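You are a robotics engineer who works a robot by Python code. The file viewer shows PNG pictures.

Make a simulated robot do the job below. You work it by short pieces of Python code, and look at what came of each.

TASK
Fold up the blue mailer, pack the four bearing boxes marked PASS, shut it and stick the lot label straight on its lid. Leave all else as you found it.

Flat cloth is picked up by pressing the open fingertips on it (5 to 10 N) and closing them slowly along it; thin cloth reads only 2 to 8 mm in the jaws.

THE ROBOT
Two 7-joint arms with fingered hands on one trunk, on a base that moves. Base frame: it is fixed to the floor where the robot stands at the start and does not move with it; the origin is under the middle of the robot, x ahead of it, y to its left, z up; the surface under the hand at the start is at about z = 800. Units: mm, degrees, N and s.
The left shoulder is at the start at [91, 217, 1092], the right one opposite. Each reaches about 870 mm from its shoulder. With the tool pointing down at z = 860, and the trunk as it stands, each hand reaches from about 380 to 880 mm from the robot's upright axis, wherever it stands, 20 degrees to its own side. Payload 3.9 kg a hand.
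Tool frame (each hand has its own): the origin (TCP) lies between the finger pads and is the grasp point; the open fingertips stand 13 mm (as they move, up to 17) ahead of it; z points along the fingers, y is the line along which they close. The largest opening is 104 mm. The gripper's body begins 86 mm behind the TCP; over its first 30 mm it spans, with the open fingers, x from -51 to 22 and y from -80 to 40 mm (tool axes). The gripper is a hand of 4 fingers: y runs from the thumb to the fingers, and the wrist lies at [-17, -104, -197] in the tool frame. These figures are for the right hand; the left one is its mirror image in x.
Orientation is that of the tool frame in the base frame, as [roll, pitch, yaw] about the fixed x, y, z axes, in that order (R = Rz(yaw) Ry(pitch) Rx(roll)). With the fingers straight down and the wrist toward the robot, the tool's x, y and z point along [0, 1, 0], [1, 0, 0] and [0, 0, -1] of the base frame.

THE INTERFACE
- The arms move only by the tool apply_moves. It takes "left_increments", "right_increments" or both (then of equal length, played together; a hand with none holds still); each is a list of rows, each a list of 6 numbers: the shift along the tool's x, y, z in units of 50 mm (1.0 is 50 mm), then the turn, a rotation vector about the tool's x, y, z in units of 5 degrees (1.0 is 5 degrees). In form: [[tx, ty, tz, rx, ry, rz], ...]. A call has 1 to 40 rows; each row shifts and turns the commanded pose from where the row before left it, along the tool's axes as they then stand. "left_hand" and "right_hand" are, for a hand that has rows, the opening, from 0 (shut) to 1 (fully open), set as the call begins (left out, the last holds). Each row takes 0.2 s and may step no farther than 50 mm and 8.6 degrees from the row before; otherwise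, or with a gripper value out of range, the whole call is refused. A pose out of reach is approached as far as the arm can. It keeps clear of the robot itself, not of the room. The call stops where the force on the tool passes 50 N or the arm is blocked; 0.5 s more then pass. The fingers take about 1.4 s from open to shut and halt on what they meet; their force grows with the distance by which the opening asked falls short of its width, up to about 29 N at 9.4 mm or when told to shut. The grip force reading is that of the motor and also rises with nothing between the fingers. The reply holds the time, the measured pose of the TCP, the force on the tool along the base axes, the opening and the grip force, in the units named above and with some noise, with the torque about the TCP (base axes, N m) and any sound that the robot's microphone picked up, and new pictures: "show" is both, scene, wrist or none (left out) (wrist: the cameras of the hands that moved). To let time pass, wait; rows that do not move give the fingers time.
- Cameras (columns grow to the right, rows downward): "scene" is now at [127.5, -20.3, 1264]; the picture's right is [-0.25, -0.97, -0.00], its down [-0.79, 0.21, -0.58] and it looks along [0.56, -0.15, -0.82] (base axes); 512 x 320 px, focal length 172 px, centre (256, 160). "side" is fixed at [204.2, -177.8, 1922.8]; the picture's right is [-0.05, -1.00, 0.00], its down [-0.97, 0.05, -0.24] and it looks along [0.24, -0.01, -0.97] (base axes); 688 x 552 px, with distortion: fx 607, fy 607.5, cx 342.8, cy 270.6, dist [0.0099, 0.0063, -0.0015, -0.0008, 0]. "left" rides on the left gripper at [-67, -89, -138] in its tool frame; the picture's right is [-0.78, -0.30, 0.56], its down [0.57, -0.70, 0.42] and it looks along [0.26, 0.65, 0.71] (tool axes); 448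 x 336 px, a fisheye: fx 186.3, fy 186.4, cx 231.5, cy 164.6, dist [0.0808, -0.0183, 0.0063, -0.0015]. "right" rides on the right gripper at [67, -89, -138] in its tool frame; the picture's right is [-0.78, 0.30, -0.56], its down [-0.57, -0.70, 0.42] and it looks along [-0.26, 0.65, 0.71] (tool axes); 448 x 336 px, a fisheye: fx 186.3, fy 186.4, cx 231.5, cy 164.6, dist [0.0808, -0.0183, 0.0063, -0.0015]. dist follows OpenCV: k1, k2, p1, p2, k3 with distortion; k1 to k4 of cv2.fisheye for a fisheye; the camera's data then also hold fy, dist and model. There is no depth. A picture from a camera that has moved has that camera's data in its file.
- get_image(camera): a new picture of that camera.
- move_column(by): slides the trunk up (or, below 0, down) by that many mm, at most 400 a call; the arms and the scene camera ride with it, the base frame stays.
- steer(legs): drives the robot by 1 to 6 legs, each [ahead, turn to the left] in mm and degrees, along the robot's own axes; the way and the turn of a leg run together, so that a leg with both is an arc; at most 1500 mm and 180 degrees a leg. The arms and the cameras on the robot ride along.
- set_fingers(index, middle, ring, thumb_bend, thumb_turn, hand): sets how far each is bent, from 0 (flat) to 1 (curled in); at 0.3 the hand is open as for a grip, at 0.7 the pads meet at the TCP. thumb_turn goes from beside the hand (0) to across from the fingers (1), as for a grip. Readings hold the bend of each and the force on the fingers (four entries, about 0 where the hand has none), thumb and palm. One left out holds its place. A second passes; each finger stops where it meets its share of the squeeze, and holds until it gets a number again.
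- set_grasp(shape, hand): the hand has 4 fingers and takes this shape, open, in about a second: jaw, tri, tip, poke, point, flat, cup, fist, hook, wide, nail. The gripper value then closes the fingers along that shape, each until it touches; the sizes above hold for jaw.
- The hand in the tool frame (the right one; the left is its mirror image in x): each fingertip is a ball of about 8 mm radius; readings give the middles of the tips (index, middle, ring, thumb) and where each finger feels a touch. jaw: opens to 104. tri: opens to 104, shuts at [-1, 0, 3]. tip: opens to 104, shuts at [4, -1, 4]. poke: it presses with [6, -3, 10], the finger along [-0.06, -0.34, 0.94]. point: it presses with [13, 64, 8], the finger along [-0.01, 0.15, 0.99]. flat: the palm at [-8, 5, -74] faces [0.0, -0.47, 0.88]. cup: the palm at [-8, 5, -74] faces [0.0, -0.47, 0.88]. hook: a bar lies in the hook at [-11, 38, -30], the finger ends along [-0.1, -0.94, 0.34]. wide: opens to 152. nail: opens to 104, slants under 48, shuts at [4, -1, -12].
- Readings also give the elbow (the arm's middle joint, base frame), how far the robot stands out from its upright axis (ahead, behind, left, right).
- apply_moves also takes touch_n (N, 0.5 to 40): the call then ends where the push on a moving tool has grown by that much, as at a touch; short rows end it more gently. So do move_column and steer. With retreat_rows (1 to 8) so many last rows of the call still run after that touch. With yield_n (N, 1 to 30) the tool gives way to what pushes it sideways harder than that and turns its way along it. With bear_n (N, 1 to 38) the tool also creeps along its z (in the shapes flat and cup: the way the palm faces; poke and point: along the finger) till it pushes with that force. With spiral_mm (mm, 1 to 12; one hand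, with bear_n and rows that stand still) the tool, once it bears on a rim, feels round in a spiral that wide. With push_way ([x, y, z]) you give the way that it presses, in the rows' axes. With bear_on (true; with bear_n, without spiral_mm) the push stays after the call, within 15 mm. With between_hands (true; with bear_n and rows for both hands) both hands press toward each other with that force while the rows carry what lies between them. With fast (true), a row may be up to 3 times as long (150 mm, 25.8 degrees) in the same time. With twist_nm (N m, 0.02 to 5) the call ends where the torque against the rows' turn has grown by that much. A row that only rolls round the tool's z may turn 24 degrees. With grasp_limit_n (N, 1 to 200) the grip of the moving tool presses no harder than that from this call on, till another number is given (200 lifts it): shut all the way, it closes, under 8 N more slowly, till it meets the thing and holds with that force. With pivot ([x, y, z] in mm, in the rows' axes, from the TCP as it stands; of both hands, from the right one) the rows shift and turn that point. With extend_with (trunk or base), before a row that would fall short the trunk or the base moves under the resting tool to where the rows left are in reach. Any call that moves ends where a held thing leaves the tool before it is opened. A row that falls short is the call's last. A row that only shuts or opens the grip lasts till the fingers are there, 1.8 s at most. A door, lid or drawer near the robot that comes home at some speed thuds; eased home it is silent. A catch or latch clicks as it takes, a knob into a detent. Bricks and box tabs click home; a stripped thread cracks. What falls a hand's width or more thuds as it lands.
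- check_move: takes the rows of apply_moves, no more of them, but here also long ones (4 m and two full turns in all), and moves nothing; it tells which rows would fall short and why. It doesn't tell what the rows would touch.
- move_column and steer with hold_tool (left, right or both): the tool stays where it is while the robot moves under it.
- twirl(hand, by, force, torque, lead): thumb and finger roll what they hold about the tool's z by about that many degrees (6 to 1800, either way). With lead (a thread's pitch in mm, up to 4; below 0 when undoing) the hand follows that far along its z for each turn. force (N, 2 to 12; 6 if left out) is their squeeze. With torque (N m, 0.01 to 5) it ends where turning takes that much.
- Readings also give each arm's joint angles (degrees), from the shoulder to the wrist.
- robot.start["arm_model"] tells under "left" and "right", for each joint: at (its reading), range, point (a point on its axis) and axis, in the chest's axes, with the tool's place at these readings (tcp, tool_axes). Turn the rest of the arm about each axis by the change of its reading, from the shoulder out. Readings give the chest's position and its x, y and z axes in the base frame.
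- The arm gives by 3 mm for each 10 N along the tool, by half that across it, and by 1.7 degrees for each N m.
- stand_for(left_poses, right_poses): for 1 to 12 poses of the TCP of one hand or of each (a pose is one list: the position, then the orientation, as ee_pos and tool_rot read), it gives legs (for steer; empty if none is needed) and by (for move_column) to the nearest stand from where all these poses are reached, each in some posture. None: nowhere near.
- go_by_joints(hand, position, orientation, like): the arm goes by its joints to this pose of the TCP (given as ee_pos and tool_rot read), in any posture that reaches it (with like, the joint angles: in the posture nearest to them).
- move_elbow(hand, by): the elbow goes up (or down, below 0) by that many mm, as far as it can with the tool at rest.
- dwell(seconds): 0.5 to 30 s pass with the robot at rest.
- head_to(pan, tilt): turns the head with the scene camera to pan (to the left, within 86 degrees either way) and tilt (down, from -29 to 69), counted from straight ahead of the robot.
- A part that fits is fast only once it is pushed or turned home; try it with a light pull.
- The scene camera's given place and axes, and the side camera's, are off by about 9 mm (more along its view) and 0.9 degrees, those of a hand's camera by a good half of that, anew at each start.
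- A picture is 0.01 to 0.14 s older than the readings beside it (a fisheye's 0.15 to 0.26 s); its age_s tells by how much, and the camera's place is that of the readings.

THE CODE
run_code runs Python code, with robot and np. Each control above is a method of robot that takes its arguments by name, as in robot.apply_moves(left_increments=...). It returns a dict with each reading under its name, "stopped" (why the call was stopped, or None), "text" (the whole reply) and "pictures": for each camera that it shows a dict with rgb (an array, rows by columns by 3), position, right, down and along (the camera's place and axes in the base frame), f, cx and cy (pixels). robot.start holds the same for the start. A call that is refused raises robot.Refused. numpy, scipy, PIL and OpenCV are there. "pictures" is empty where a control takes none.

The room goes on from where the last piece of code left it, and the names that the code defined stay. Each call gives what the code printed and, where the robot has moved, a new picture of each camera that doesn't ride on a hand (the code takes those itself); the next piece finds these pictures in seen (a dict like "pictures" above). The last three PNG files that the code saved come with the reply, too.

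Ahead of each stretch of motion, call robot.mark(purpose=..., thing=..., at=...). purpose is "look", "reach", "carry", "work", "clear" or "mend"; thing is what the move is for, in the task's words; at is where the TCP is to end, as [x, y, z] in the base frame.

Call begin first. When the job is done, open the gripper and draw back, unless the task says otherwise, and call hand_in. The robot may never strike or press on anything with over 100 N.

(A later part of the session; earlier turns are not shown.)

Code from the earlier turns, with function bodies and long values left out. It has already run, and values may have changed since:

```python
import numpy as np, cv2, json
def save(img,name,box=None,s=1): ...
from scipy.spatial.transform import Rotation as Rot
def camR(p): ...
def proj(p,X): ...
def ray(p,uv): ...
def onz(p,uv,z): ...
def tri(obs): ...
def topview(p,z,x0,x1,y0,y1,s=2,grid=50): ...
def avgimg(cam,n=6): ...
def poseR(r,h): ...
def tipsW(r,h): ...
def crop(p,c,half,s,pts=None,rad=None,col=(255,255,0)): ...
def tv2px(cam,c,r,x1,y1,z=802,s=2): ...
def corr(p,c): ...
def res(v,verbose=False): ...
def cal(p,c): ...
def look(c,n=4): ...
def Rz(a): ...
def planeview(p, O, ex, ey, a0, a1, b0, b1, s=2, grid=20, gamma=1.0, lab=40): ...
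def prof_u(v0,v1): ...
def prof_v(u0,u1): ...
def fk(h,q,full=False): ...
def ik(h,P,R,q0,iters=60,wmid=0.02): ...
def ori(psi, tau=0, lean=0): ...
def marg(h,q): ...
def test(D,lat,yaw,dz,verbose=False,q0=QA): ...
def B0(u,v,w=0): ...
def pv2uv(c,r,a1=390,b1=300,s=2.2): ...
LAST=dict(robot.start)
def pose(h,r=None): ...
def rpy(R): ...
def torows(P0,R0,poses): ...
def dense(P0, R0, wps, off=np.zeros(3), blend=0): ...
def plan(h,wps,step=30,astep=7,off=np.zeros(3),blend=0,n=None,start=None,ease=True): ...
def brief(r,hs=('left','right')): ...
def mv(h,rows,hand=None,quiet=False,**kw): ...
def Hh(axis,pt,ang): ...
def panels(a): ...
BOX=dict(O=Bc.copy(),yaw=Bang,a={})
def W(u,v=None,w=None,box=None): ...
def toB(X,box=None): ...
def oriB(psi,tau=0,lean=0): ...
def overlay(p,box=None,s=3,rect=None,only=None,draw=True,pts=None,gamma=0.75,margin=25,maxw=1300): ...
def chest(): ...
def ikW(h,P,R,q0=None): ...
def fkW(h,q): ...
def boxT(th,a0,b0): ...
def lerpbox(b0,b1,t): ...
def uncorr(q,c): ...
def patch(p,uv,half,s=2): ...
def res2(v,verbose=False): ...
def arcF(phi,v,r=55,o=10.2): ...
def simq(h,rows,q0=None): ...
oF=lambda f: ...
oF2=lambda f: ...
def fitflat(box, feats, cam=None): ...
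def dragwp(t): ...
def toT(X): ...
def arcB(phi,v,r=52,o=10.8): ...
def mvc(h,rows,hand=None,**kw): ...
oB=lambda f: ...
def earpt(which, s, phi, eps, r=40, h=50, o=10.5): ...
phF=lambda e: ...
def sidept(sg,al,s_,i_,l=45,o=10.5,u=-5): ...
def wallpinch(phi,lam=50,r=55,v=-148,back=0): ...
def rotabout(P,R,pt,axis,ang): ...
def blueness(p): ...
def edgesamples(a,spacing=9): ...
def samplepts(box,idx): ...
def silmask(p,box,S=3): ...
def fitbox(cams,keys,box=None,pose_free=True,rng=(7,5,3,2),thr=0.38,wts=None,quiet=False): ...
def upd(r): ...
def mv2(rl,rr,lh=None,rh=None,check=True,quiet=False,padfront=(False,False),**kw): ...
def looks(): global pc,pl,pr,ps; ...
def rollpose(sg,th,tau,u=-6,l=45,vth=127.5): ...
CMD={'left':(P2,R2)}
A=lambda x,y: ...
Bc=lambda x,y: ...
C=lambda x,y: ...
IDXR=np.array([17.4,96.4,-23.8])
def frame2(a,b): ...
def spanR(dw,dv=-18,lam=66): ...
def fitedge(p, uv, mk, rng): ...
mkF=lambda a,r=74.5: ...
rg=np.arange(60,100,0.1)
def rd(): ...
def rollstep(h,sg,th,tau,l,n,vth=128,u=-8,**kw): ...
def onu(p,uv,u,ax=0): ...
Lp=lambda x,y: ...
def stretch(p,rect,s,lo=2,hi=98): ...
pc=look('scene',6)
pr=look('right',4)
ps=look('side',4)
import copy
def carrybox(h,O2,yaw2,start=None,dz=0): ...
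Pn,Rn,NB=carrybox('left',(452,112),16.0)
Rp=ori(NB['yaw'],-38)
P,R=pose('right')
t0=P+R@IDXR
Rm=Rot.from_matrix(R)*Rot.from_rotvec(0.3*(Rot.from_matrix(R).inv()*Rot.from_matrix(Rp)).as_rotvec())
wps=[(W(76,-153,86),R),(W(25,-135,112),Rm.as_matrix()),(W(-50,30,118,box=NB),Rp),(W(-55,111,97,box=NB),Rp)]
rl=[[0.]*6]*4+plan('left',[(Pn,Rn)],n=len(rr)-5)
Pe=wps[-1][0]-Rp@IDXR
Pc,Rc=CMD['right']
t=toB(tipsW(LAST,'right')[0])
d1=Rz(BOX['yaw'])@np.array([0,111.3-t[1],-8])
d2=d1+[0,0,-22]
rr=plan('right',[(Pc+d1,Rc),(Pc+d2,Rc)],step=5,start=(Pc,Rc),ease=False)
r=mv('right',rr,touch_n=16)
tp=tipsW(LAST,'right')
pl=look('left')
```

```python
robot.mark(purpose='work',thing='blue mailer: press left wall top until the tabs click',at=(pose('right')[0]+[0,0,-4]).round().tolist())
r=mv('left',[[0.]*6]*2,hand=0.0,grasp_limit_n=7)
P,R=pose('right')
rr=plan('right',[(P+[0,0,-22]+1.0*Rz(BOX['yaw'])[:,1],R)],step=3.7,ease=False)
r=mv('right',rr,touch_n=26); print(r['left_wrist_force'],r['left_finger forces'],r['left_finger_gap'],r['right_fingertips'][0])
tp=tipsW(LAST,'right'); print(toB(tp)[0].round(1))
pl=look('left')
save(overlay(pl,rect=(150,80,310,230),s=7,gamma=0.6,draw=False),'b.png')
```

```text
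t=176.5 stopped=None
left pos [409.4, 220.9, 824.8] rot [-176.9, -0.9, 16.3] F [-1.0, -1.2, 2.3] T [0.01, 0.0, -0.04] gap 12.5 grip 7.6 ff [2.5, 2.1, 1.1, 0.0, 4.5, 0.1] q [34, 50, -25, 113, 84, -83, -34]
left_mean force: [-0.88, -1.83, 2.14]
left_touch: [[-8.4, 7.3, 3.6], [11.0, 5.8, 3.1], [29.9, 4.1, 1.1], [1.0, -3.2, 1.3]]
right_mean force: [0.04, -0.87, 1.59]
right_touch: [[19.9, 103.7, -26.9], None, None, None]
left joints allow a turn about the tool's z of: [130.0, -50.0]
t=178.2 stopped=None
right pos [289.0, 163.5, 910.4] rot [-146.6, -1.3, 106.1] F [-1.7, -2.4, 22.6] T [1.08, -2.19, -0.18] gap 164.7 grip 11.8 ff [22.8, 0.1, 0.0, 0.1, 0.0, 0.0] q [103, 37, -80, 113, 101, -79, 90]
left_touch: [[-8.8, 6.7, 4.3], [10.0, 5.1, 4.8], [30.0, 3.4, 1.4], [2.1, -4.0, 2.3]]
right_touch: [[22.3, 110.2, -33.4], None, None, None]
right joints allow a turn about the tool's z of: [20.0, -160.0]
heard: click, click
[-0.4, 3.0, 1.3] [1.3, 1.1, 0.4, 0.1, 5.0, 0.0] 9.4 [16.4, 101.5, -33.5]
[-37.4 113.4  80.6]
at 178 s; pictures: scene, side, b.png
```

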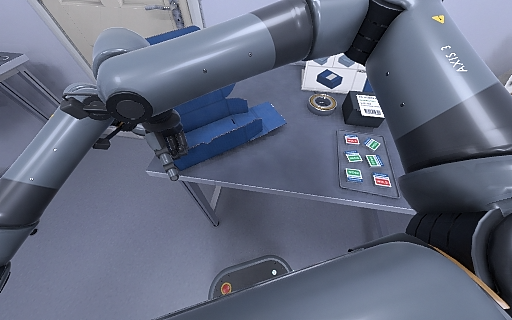

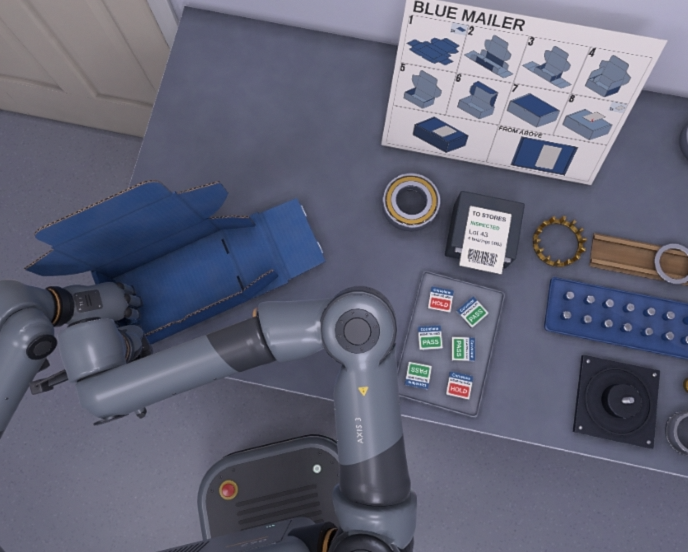

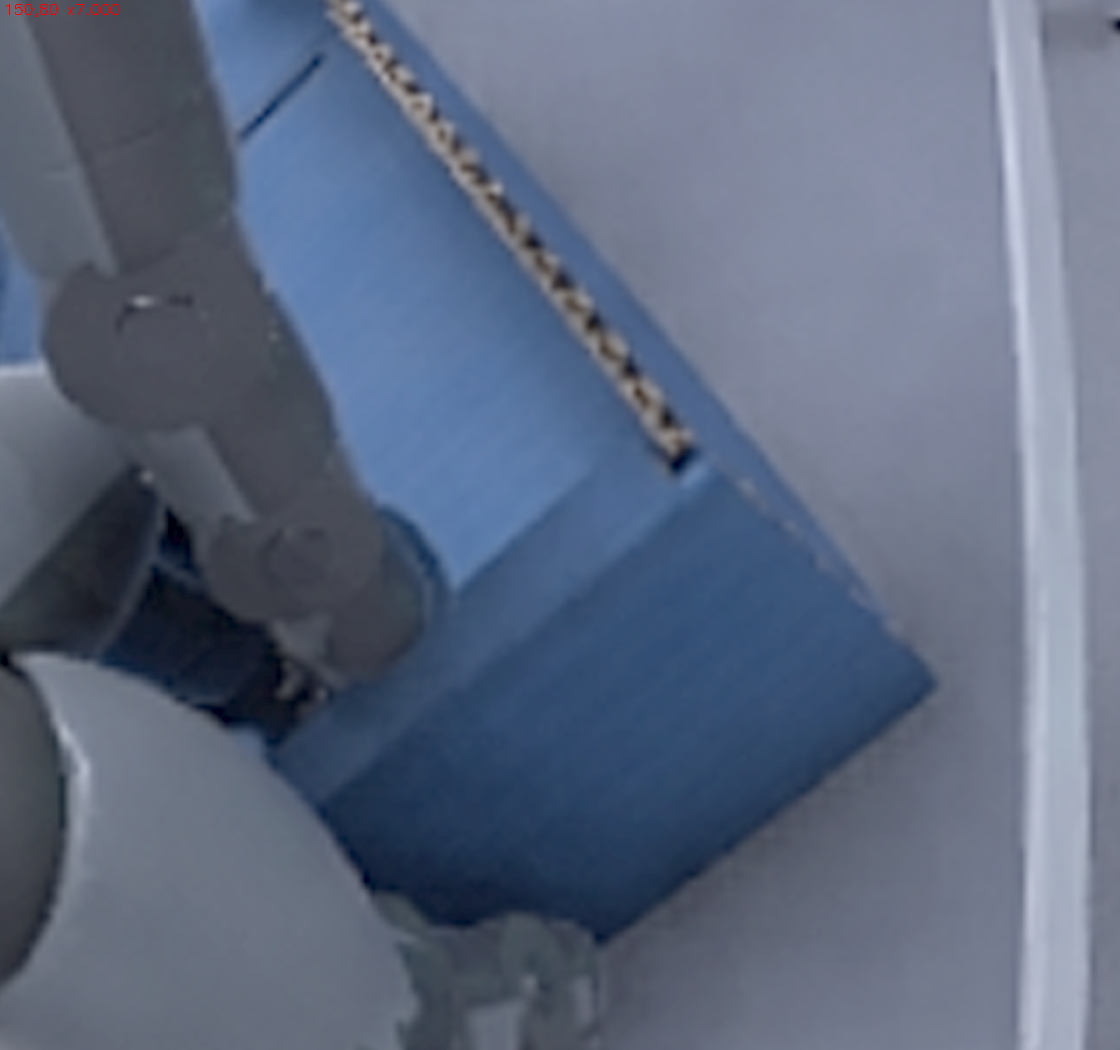

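```python
P,R=pose('right')
Rb=oriB(20,-30)
t0=P+R@IDXR
wps=[(t0+[0,0,26]-8*Rz(BOX['yaw'])[:,0],R),(W(-30,30,118),oriB(5,-35)),(W(40,-150,100),Rb),(W(64,-169,88),Rb)]
Pcr=P+[0,0,-6]
rr=plan('right',wps,step=32,astep=7,off=IDXR,blend=15)
Pl,Rl=pose('left')
Rl2=oriB(-90,-1); Pl2=Pl+[0,0,1]
rl=[[0.]*6]*3+plan('left',[(Pl2,Rl2)],n=4,ease=False)
print(len(rr),simq('right',rr))
Pe=wps[-1][0]-Rb@IDXR
robot.mark(purpose='reach',thing='blue mailer: right back ear',at=Pe.round().tolist())
r=mv2(rl,rr,lh=0.0,grasp_limit_n=200)
r=mv('left',[[0.]*6]*5,bear_n=15,bear_on=True)
print(r['right_bend'],r['right_fingertips'])
looks()
fitbox([ps,pc,pr,pl],['B','oL','eBR','eFR'])
print('F',[fitedge(pl,(150+x/7,80+y/7),mkF,rg) for x,y in[(520,230)]])
tp=tipsW(LAST,'right'); print(toB(tp).round(1),toB(tipsW(LAST,'left')).round(1))
save(overlay(ps,pts=tp),'a.png'); save(overlay(pc,pts=tp),'b.png'); save(overlay(pr,rect=(0,0,448,336),s=2.8,pts=tp),'c.png')
```

```text
14 ([(30, 0), (30, 0), (29, 0), (29, 0), (30, 0), (30, 0), (30, 0), (31, 0), (32, 0), (33, 0), (34, 0), (34, 0), (34, 0), (34, 0)], array([ 89.,  65., -79.,  97., 100., -81.,  19.]))
t=181.6 stopped=None
left pos [409.4, 220.8, 823.9] rot [-179.0, 0.0, 21.0] F [0.0, -0.3, -0.2] T [0.02, 0.0, -0.02] gap 8.2 grip 29.2 ff [13.1, 7.4, 3.4, 0.0, 23.6, 0.0] q [32, 51, -24, 114, 83, -81, -30]
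right pos [517.9, -98.7, 904.3] rot [-145.3, -0.8, 131.2] F [0.3, -0.2, -0.5] T [0.01, 0.02, 0.03] gap 156.7 grip 0.1 ff [0.0, 0.1, 0.1, 0.1, 0.0, 0.0] q [88, 63, -79, 94, 101, -84, 18]
left_touch: [[-7.3, 8.3, 2.5], [10.8, 6.6, 2.4], [30.6, 4.6, 0.4], [0.6, -2.7, 2.1]]
left joints allow a turn about the tool's z of: [160.0, -110.0]
right joints allow a turn about the tool's z of: [130.0, -70.0]
t=182.7 stopped=None
left pos [410.2, 221.6, 822.3] rot [-179.3, -0.5, 21.0] F [-2.3, 1.2, 15.5] T [0.02, -0.01, -0.06] gap 8.2 grip 28.5 ff [13.4, 8.3, 3.9, 0.0, 27.4, 0.1] q [31, 50, -24, 114, 83, -80, -31]
left_mean force: [-1.51, 0.89, 11.8]
left_still pressing with: 15
left_touch: [[-8.9, 8.3, 3.2], [12.2, 6.0, 3.9], [30.4, 3.9, -1.0], [1.4, -3.2, 1.9]]
right_mean force: [0.18, 0.25, -0.06]
left joints allow a turn about the tool's z of: [160.0, -110.0]
[0.0, 0.9, 0.9, 0.09, 1.0] [[16.8, 94.6, -23.7], [-11.6, -13.4, -37.4], [-28.9, -15.6, -42.3], [-6.7, -73.2, -5.6]]
O [470.5 122.1] yaw 26.15 {'B': np.float64(89.3), 'oL': np.float64(88.3), 'eBR': np.float64(20.0), 'eFR': np.float64(16.6)} n [158, 188, 122, 169] med 0.72
F [np.float64(92.40000000000046)]
[[  27.6 -177.8   66.8]
 [ -43.2 -227.1  139. ]
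 [ -37.8 -243.6  144.1]
 [-109.4 -239.8  146.9]] [[-19.7 104.8  17.7]
 [ -0.7 104.6  16.6]
 [ 18.7 104.5  20.4]
 [ -9.8 123.5  18.1]]
at 183 s; pictures: scene, side, a.png, b.png, c.png
```

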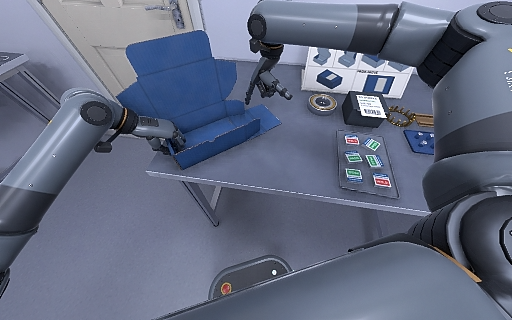

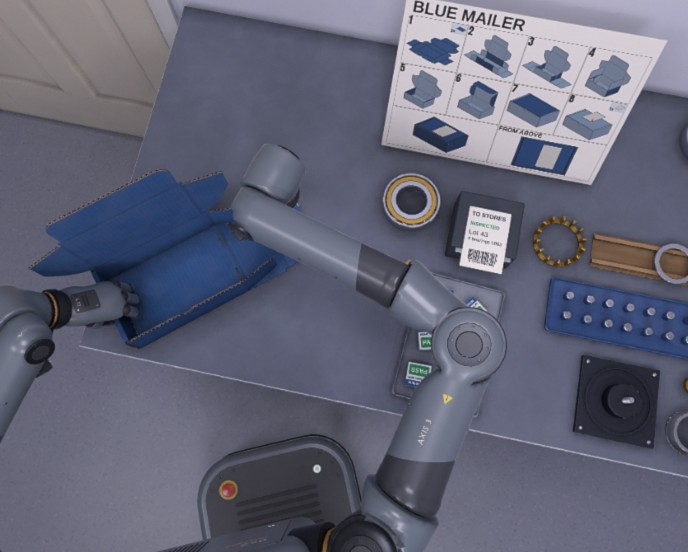

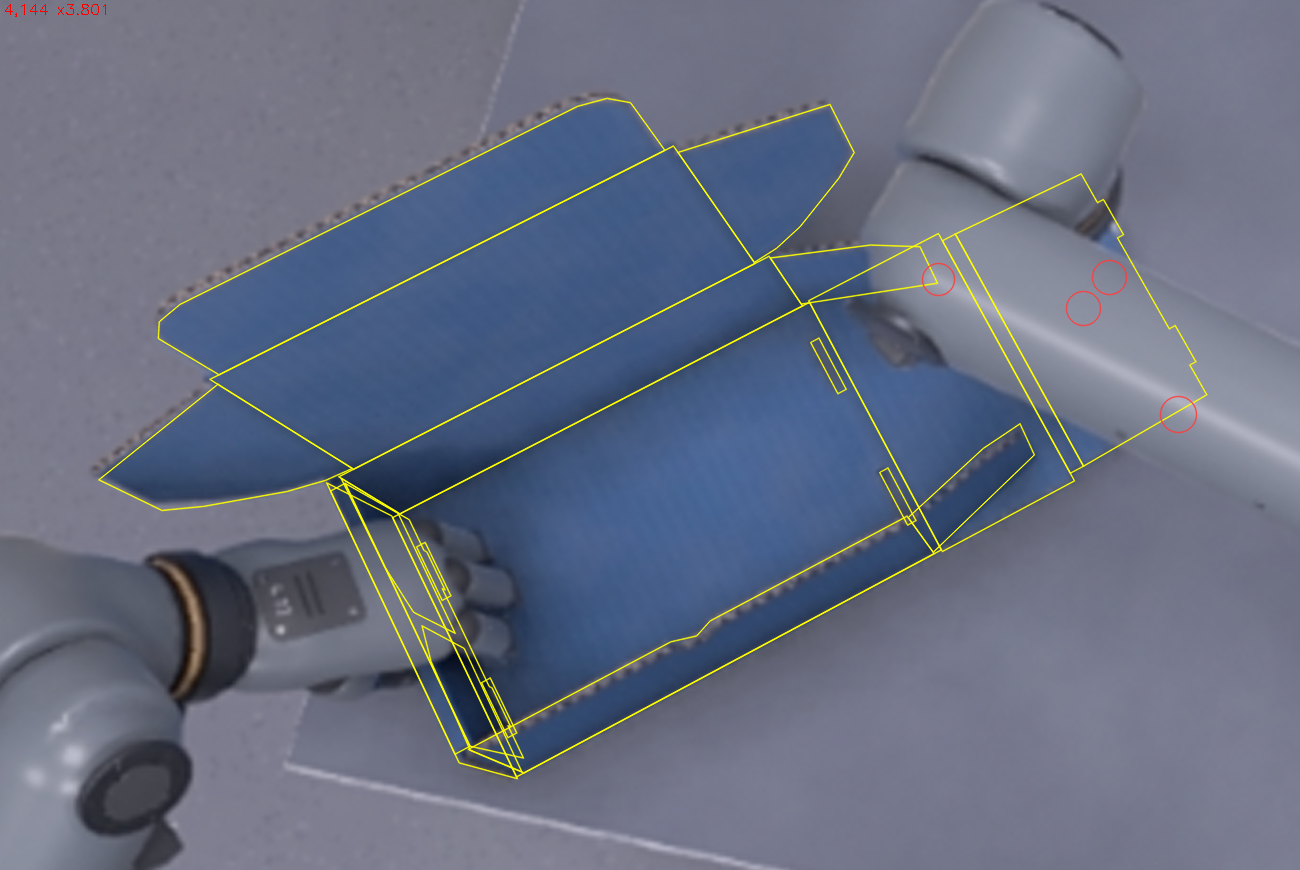

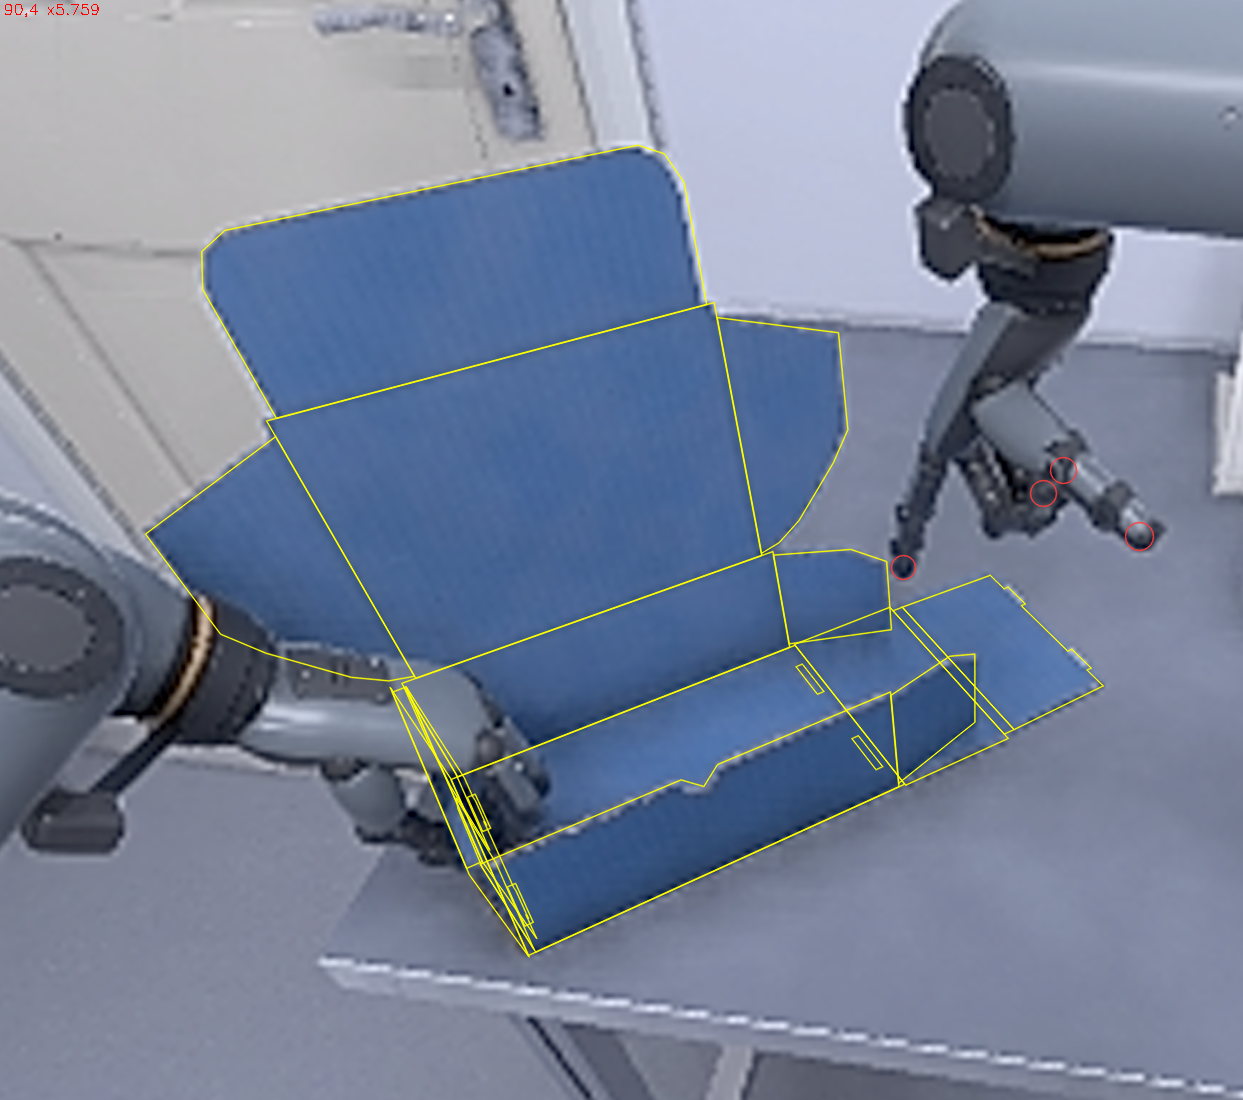

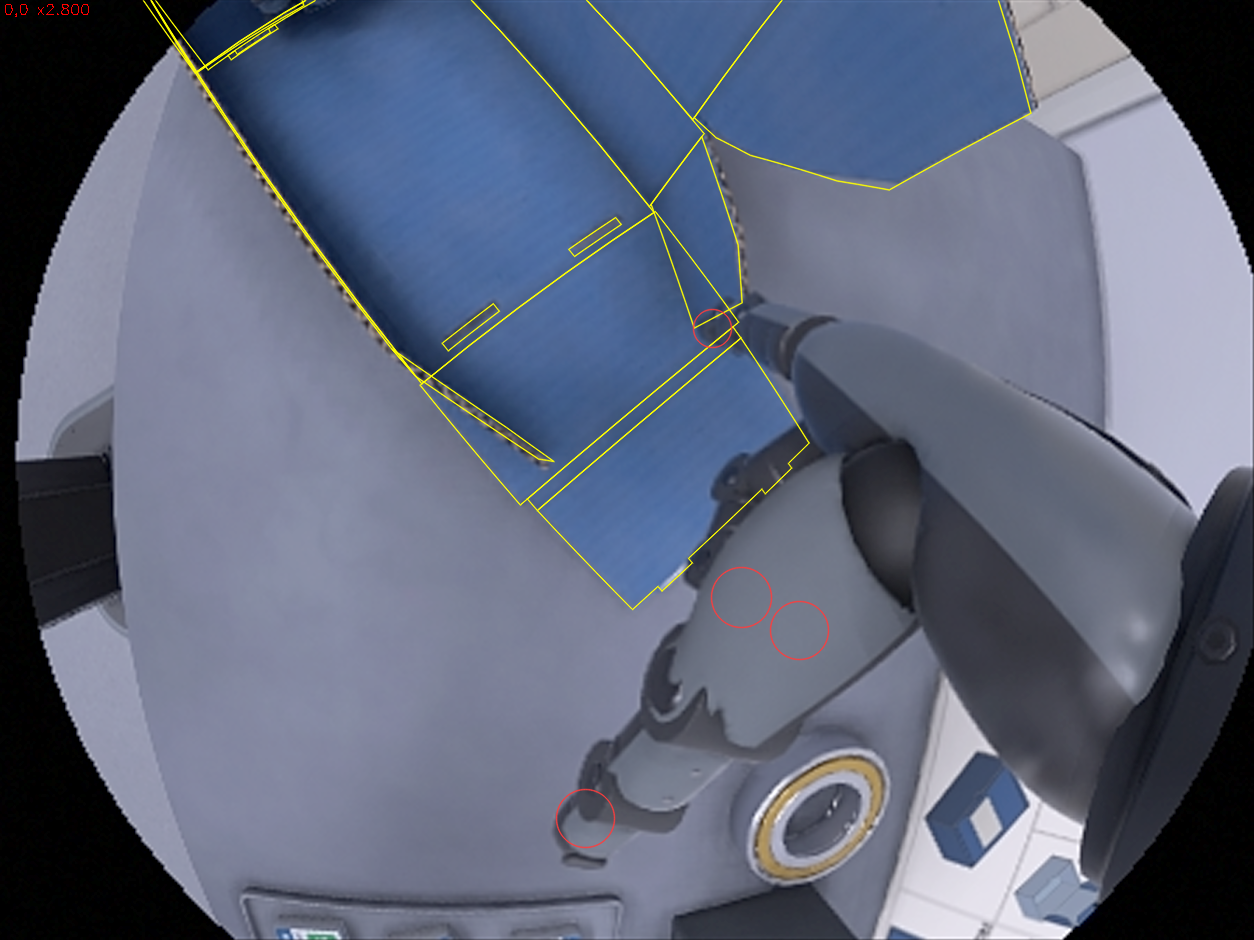

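```python
IDXR=np.array([16.9,95.0,-23.8])
Rb=oriB(18,-30)
pts=[(45,-194,60),(68,-192,54),(72,-170,52)]+[earpt(1,-1,89,e,r=53,h=48,o=10.5) for e in (22,40,60,80,100,120,140,158,171)]
wps=[(W(np.array(p_,float)),Rb) for p_ in pts]
rr=plan('right',wps,step=15,astep=7,off=IDXR,blend=5)
Pe=wps[-1][0]-Rb@IDXR
print(len(rr),simq('right',rr))
robot.mark(purpose='work',thing='blue mailer: fold in the right back ear',at=Pe.round().tolist())
r=mvc('right',rr); print(r['left_wrist_force'],r['left_torque'])
looks()
BOX['a'].update(eBR=170,F=90)
fitbox([ps,pc,pr,pl],['B','oL'])
tp=tipsW(LAST,'right'); print(toB(tp).round(1),toB(tipsW(LAST,'left')).round(1))
save(overlay(ps,pts=tp),'a.png'); save(overlay(pc,pts=tp),'b.png'); save(overlay(pr,rect=(0,0,448,336),s=2.8,pts=tp),'c.png')
```

```text
17 ([(32, 0), (34, 0), (35, 0), (35, 0), (35, 0), (35, 0), (36, 0), (36, 0), (36, 0), (37, 0), (37, 0), (37, 0), (37, 0), (37, 0), (37, 0), (37, 0), (37, 0)], array([ 89.,  51., -80.,  96.,  95., -78.,  28.]))
t=187.3 stopped=None
right pos [497.5, 8.6, 881.2] rot [-149.7, 0.0, 134.2] F [-0.4, -0.1, -0.3] T [-0.04, 0.05, -0.05] gap 157.9 grip 0.4 ff [0.8, 0.0, 0.0, 0.1, 0.1, 0.1] q [88, 51, -79, 95, 94, -79, 27]
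left_still pressing with: 15
left_touch: [[-8.0, 7.1, 3.3], [12.0, 6.2, 3.3], [30.0, 4.4, 0.7], [-0.4, -3.4, 1.8]]
right_touch: [[13.3, 101.9, -31.3], None, None, None]
right joints allow a turn about the tool's z of: [120.0, -80.0]
[-1.6, 1.4, 13.3] [0.04, 0.0, -0.13]
O [470.5 121.6] yaw 26.19 {'B': np.float64(87.8), 'oL': np.float64(88.0)} n [157, 179, 21, 173] med 0.85
[[  59.8  -68.2   52.2]
 [ -15.2 -122.1  118. ]
 [  -9.3 -138.4  123.3]
 [ -81.5 -138.9  121.8]] [[-19.3 105.1  17.6]
 [ -0.2 104.9  16.4]
 [ 19.1 104.7  20.2]
 [ -9.4 123.7  18. ]]
at 188 s; pictures: scene, side, a.png, b.png, c.png
```

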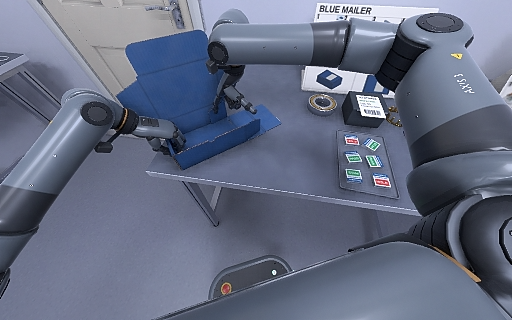

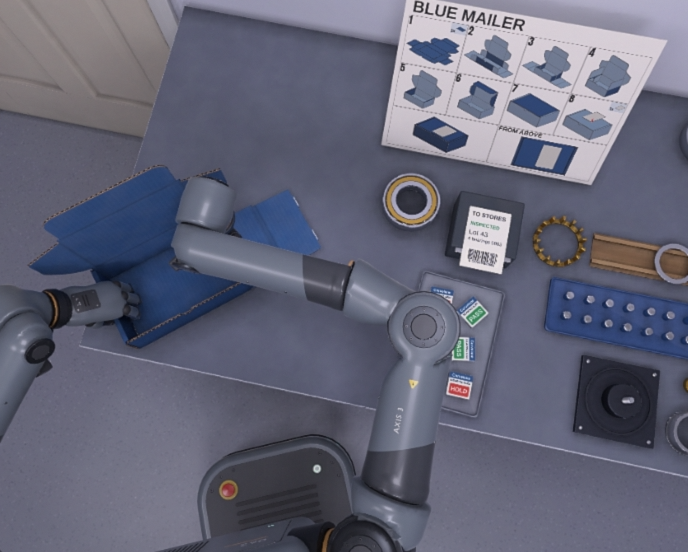

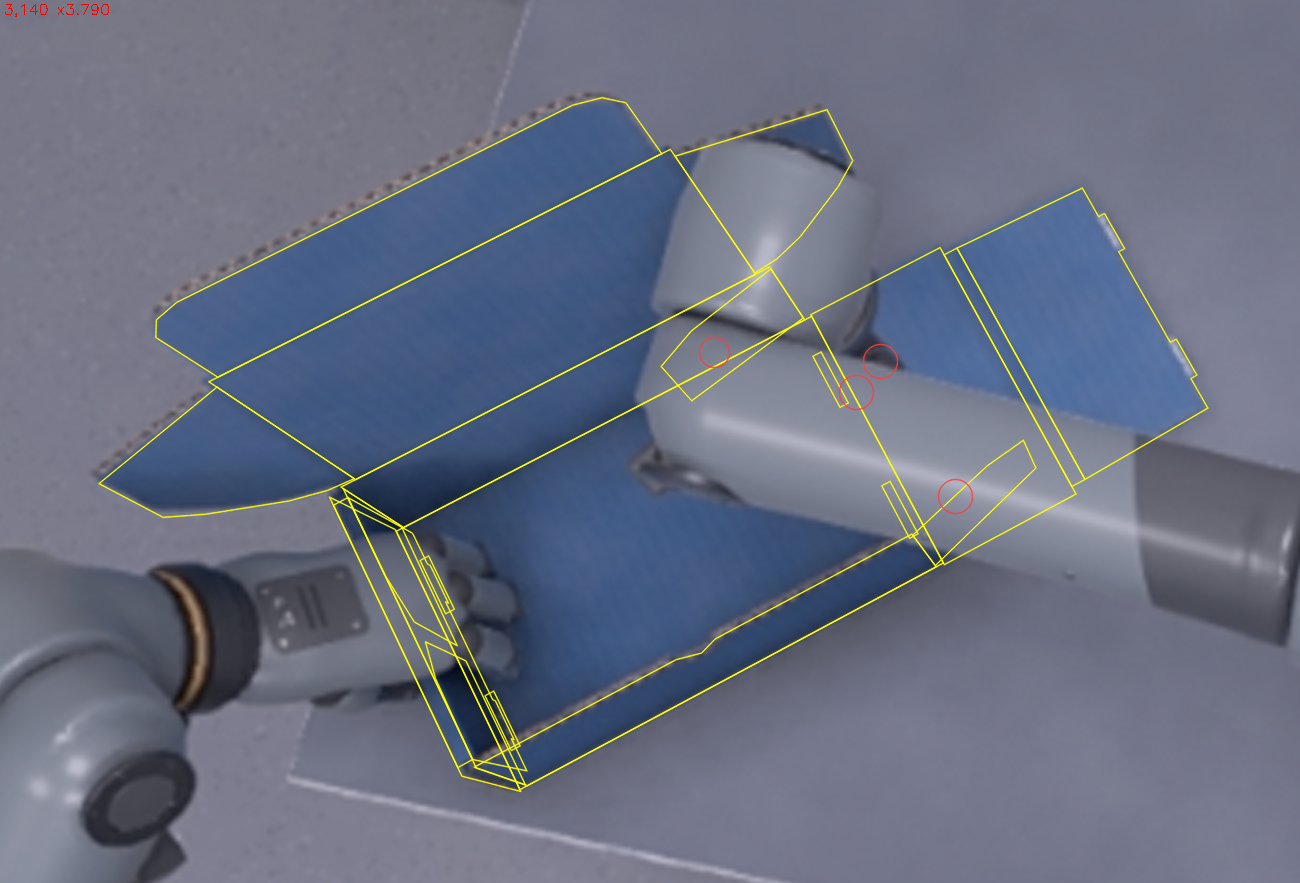

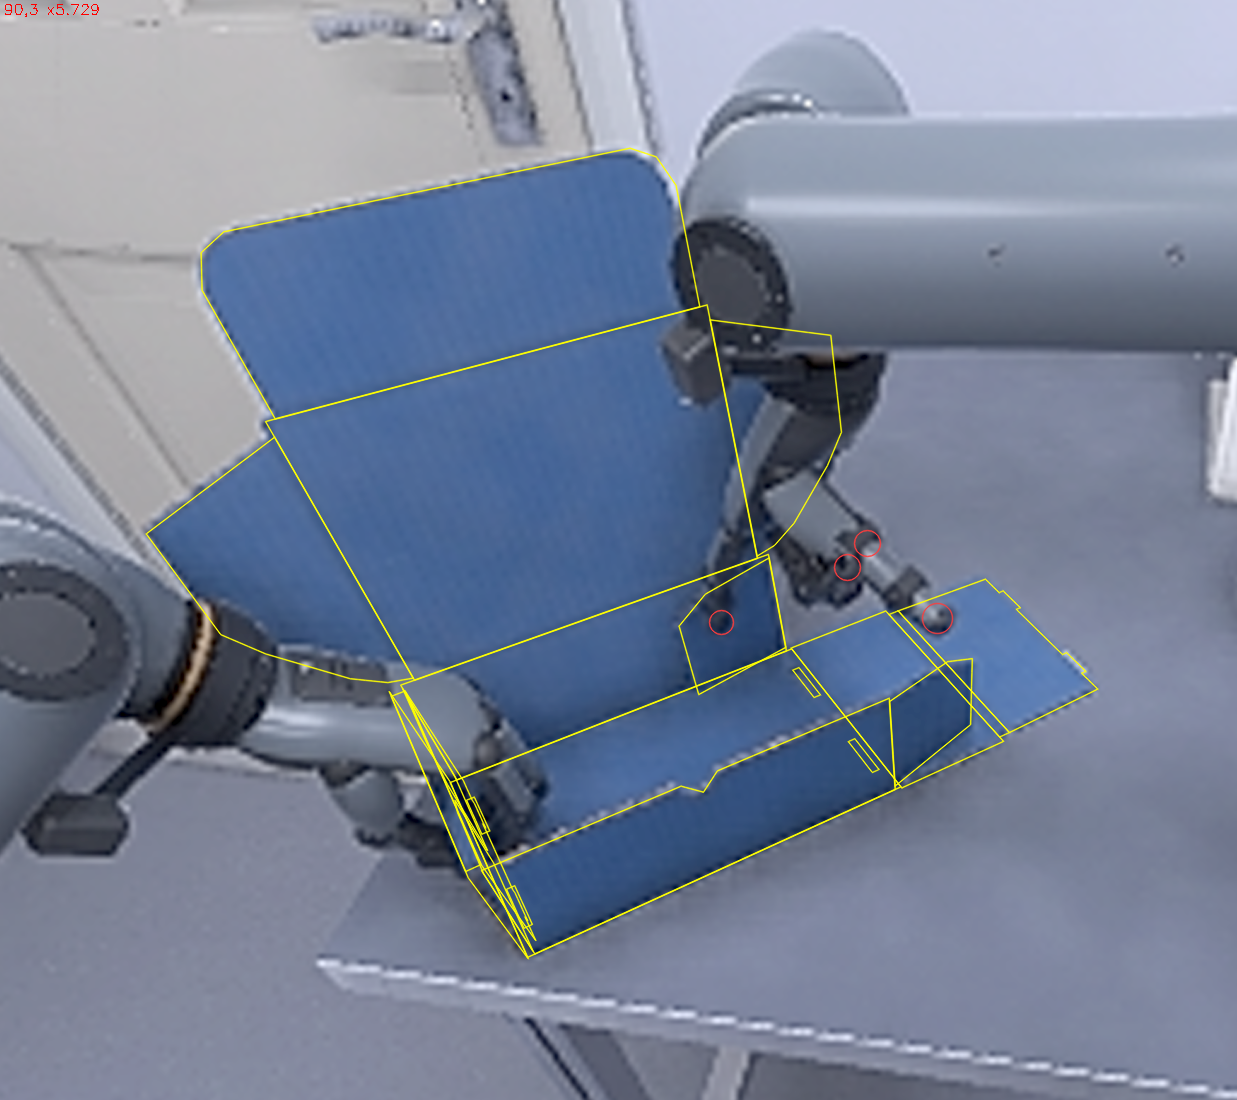

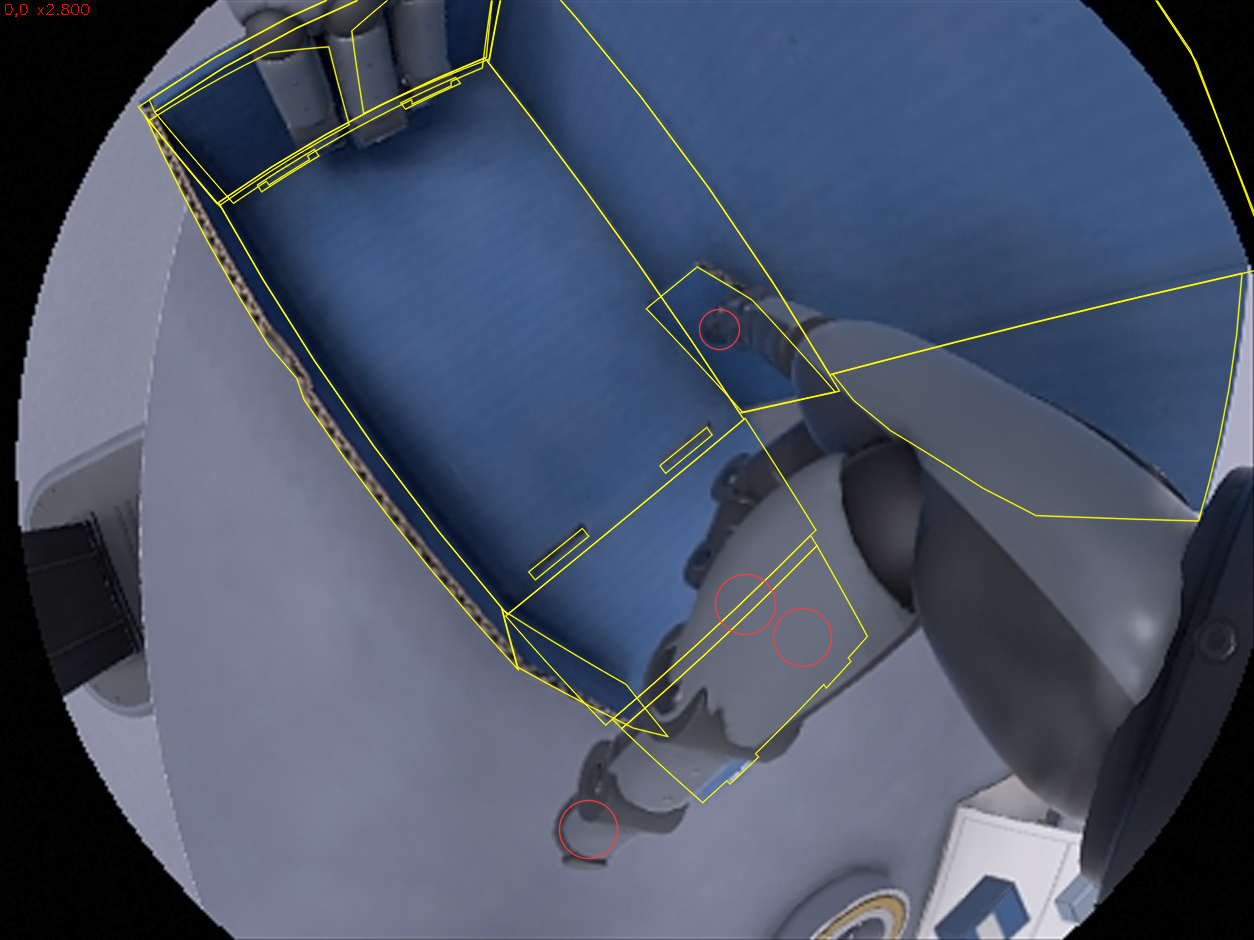

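```python
Rf=oriB(42,-30)
wps=[(W(earpt(1,-1,89,150,r=66,h=48,o=10.5)),Rb),(W(earpt(1,-1,89,130,r=92,h=48,o=10.5)),oriB(22,-30)),(W(-45,-150,96),oriB(36,-30)),(W(-84,-166,88),Rf),(W(-84,-164,53),Rf)]
w2=[(W(earpt(-1,-1,90,e,r=53,h=48,o=10.5+2*(e>130))),Rf) for e in (20,40,60,80,100,120,140,158,171)]
r1=plan('right',wps,step=24,astep=7,off=IDXR,blend=10)
P1=wps[-1][0]-Rf@IDXR
r2=plan('right',w2,step=15,astep=7,off=IDXR,blend=5,start=(P1,Rf),ease=False)
rr=r1+r2; Pe=w2[-1][0]-Rf@IDXR
print(len(rr),simq('right',rr))
robot.mark(purpose='work',thing='blue mailer: fold in the right front ear',at=Pe.round().tolist())
r=mvc('right',rr); print(r['left_wrist_force'],r['left_torque'])
looks()
BOX['a'].update(eBR=89,eFR=171,F=90)
fitbox([ps,pc,pr,pl],['B','oL'])
tp=tipsW(LAST,'right'); print(toB(tp).round(1),toB(tipsW(LAST,'left')).round(1))
save(overlay(ps,pts=tp),'a.png'); save(overlay(pc,pts=tp),'b.png'); save(overlay(pr,rect=(0,0,448,336),s=2.8,pts=tp),'c.png')
```

```text
22 ([(36, 0), (36, 0), (35, 0), (35, 0), (35, 0), (35, 0), (34, 0), (32, 0), (28, 0), (26, 0), (26, 0), (25, 0), (28, 0), (31, 0), (34, 0), (35, 0), (36, 0), (36, 0), (35, 0), (33, 0), (30, 0), (27, 0)], array([ 85.,  67., -77., 117.,  97., -77.,   9.]))
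t=192.4 stopped=None
right pos [430.6, -56.0, 880.6] rot [-150.2, 0.0, 158.0] F [0.7, 0.0, 0.2] T [-0.01, 0.07, -0.03] gap 164.9 grip 0.6 ff [0.6, 0.0, 0.1, 0.1, 0.1, 0.1] q [85, 67, -77, 117, 97, -77, 9]
left_still pressing with: 15
left_touch: [[-7.5, 7.6, 2.1], [11.2, 5.9, 2.9], [29.8, 4.5, -0.3], [1.2, -2.7, 1.9]]
right_touch: [[22.2, 84.6, -35.2], None, None, None]
right joints allow a turn about the tool's z of: [180.0, -120.0]
[0.1, 1.7, 17.1] [0.01, 0.0, -0.05]
O [470.  122.2] yaw 26.11 {'B': np.float64(87.0), 'oL': np.float64(88.7)} n [183, 174, 64, 135] med 0.68
[[ -47.6  -60.8   56.9]
 [-100.8 -146.7  117.4]
 [ -88.9 -159.2  122.8]
 [-154.7 -189.   120.7]] [[-19.5 104.2  17.3]
 [ -0.4 104.   16.2]
 [ 18.9 103.8  20. ]
 [ -9.6 122.8  17.7]]
at 193 s; pictures: scene, side, a.png, b.png, c.png
```

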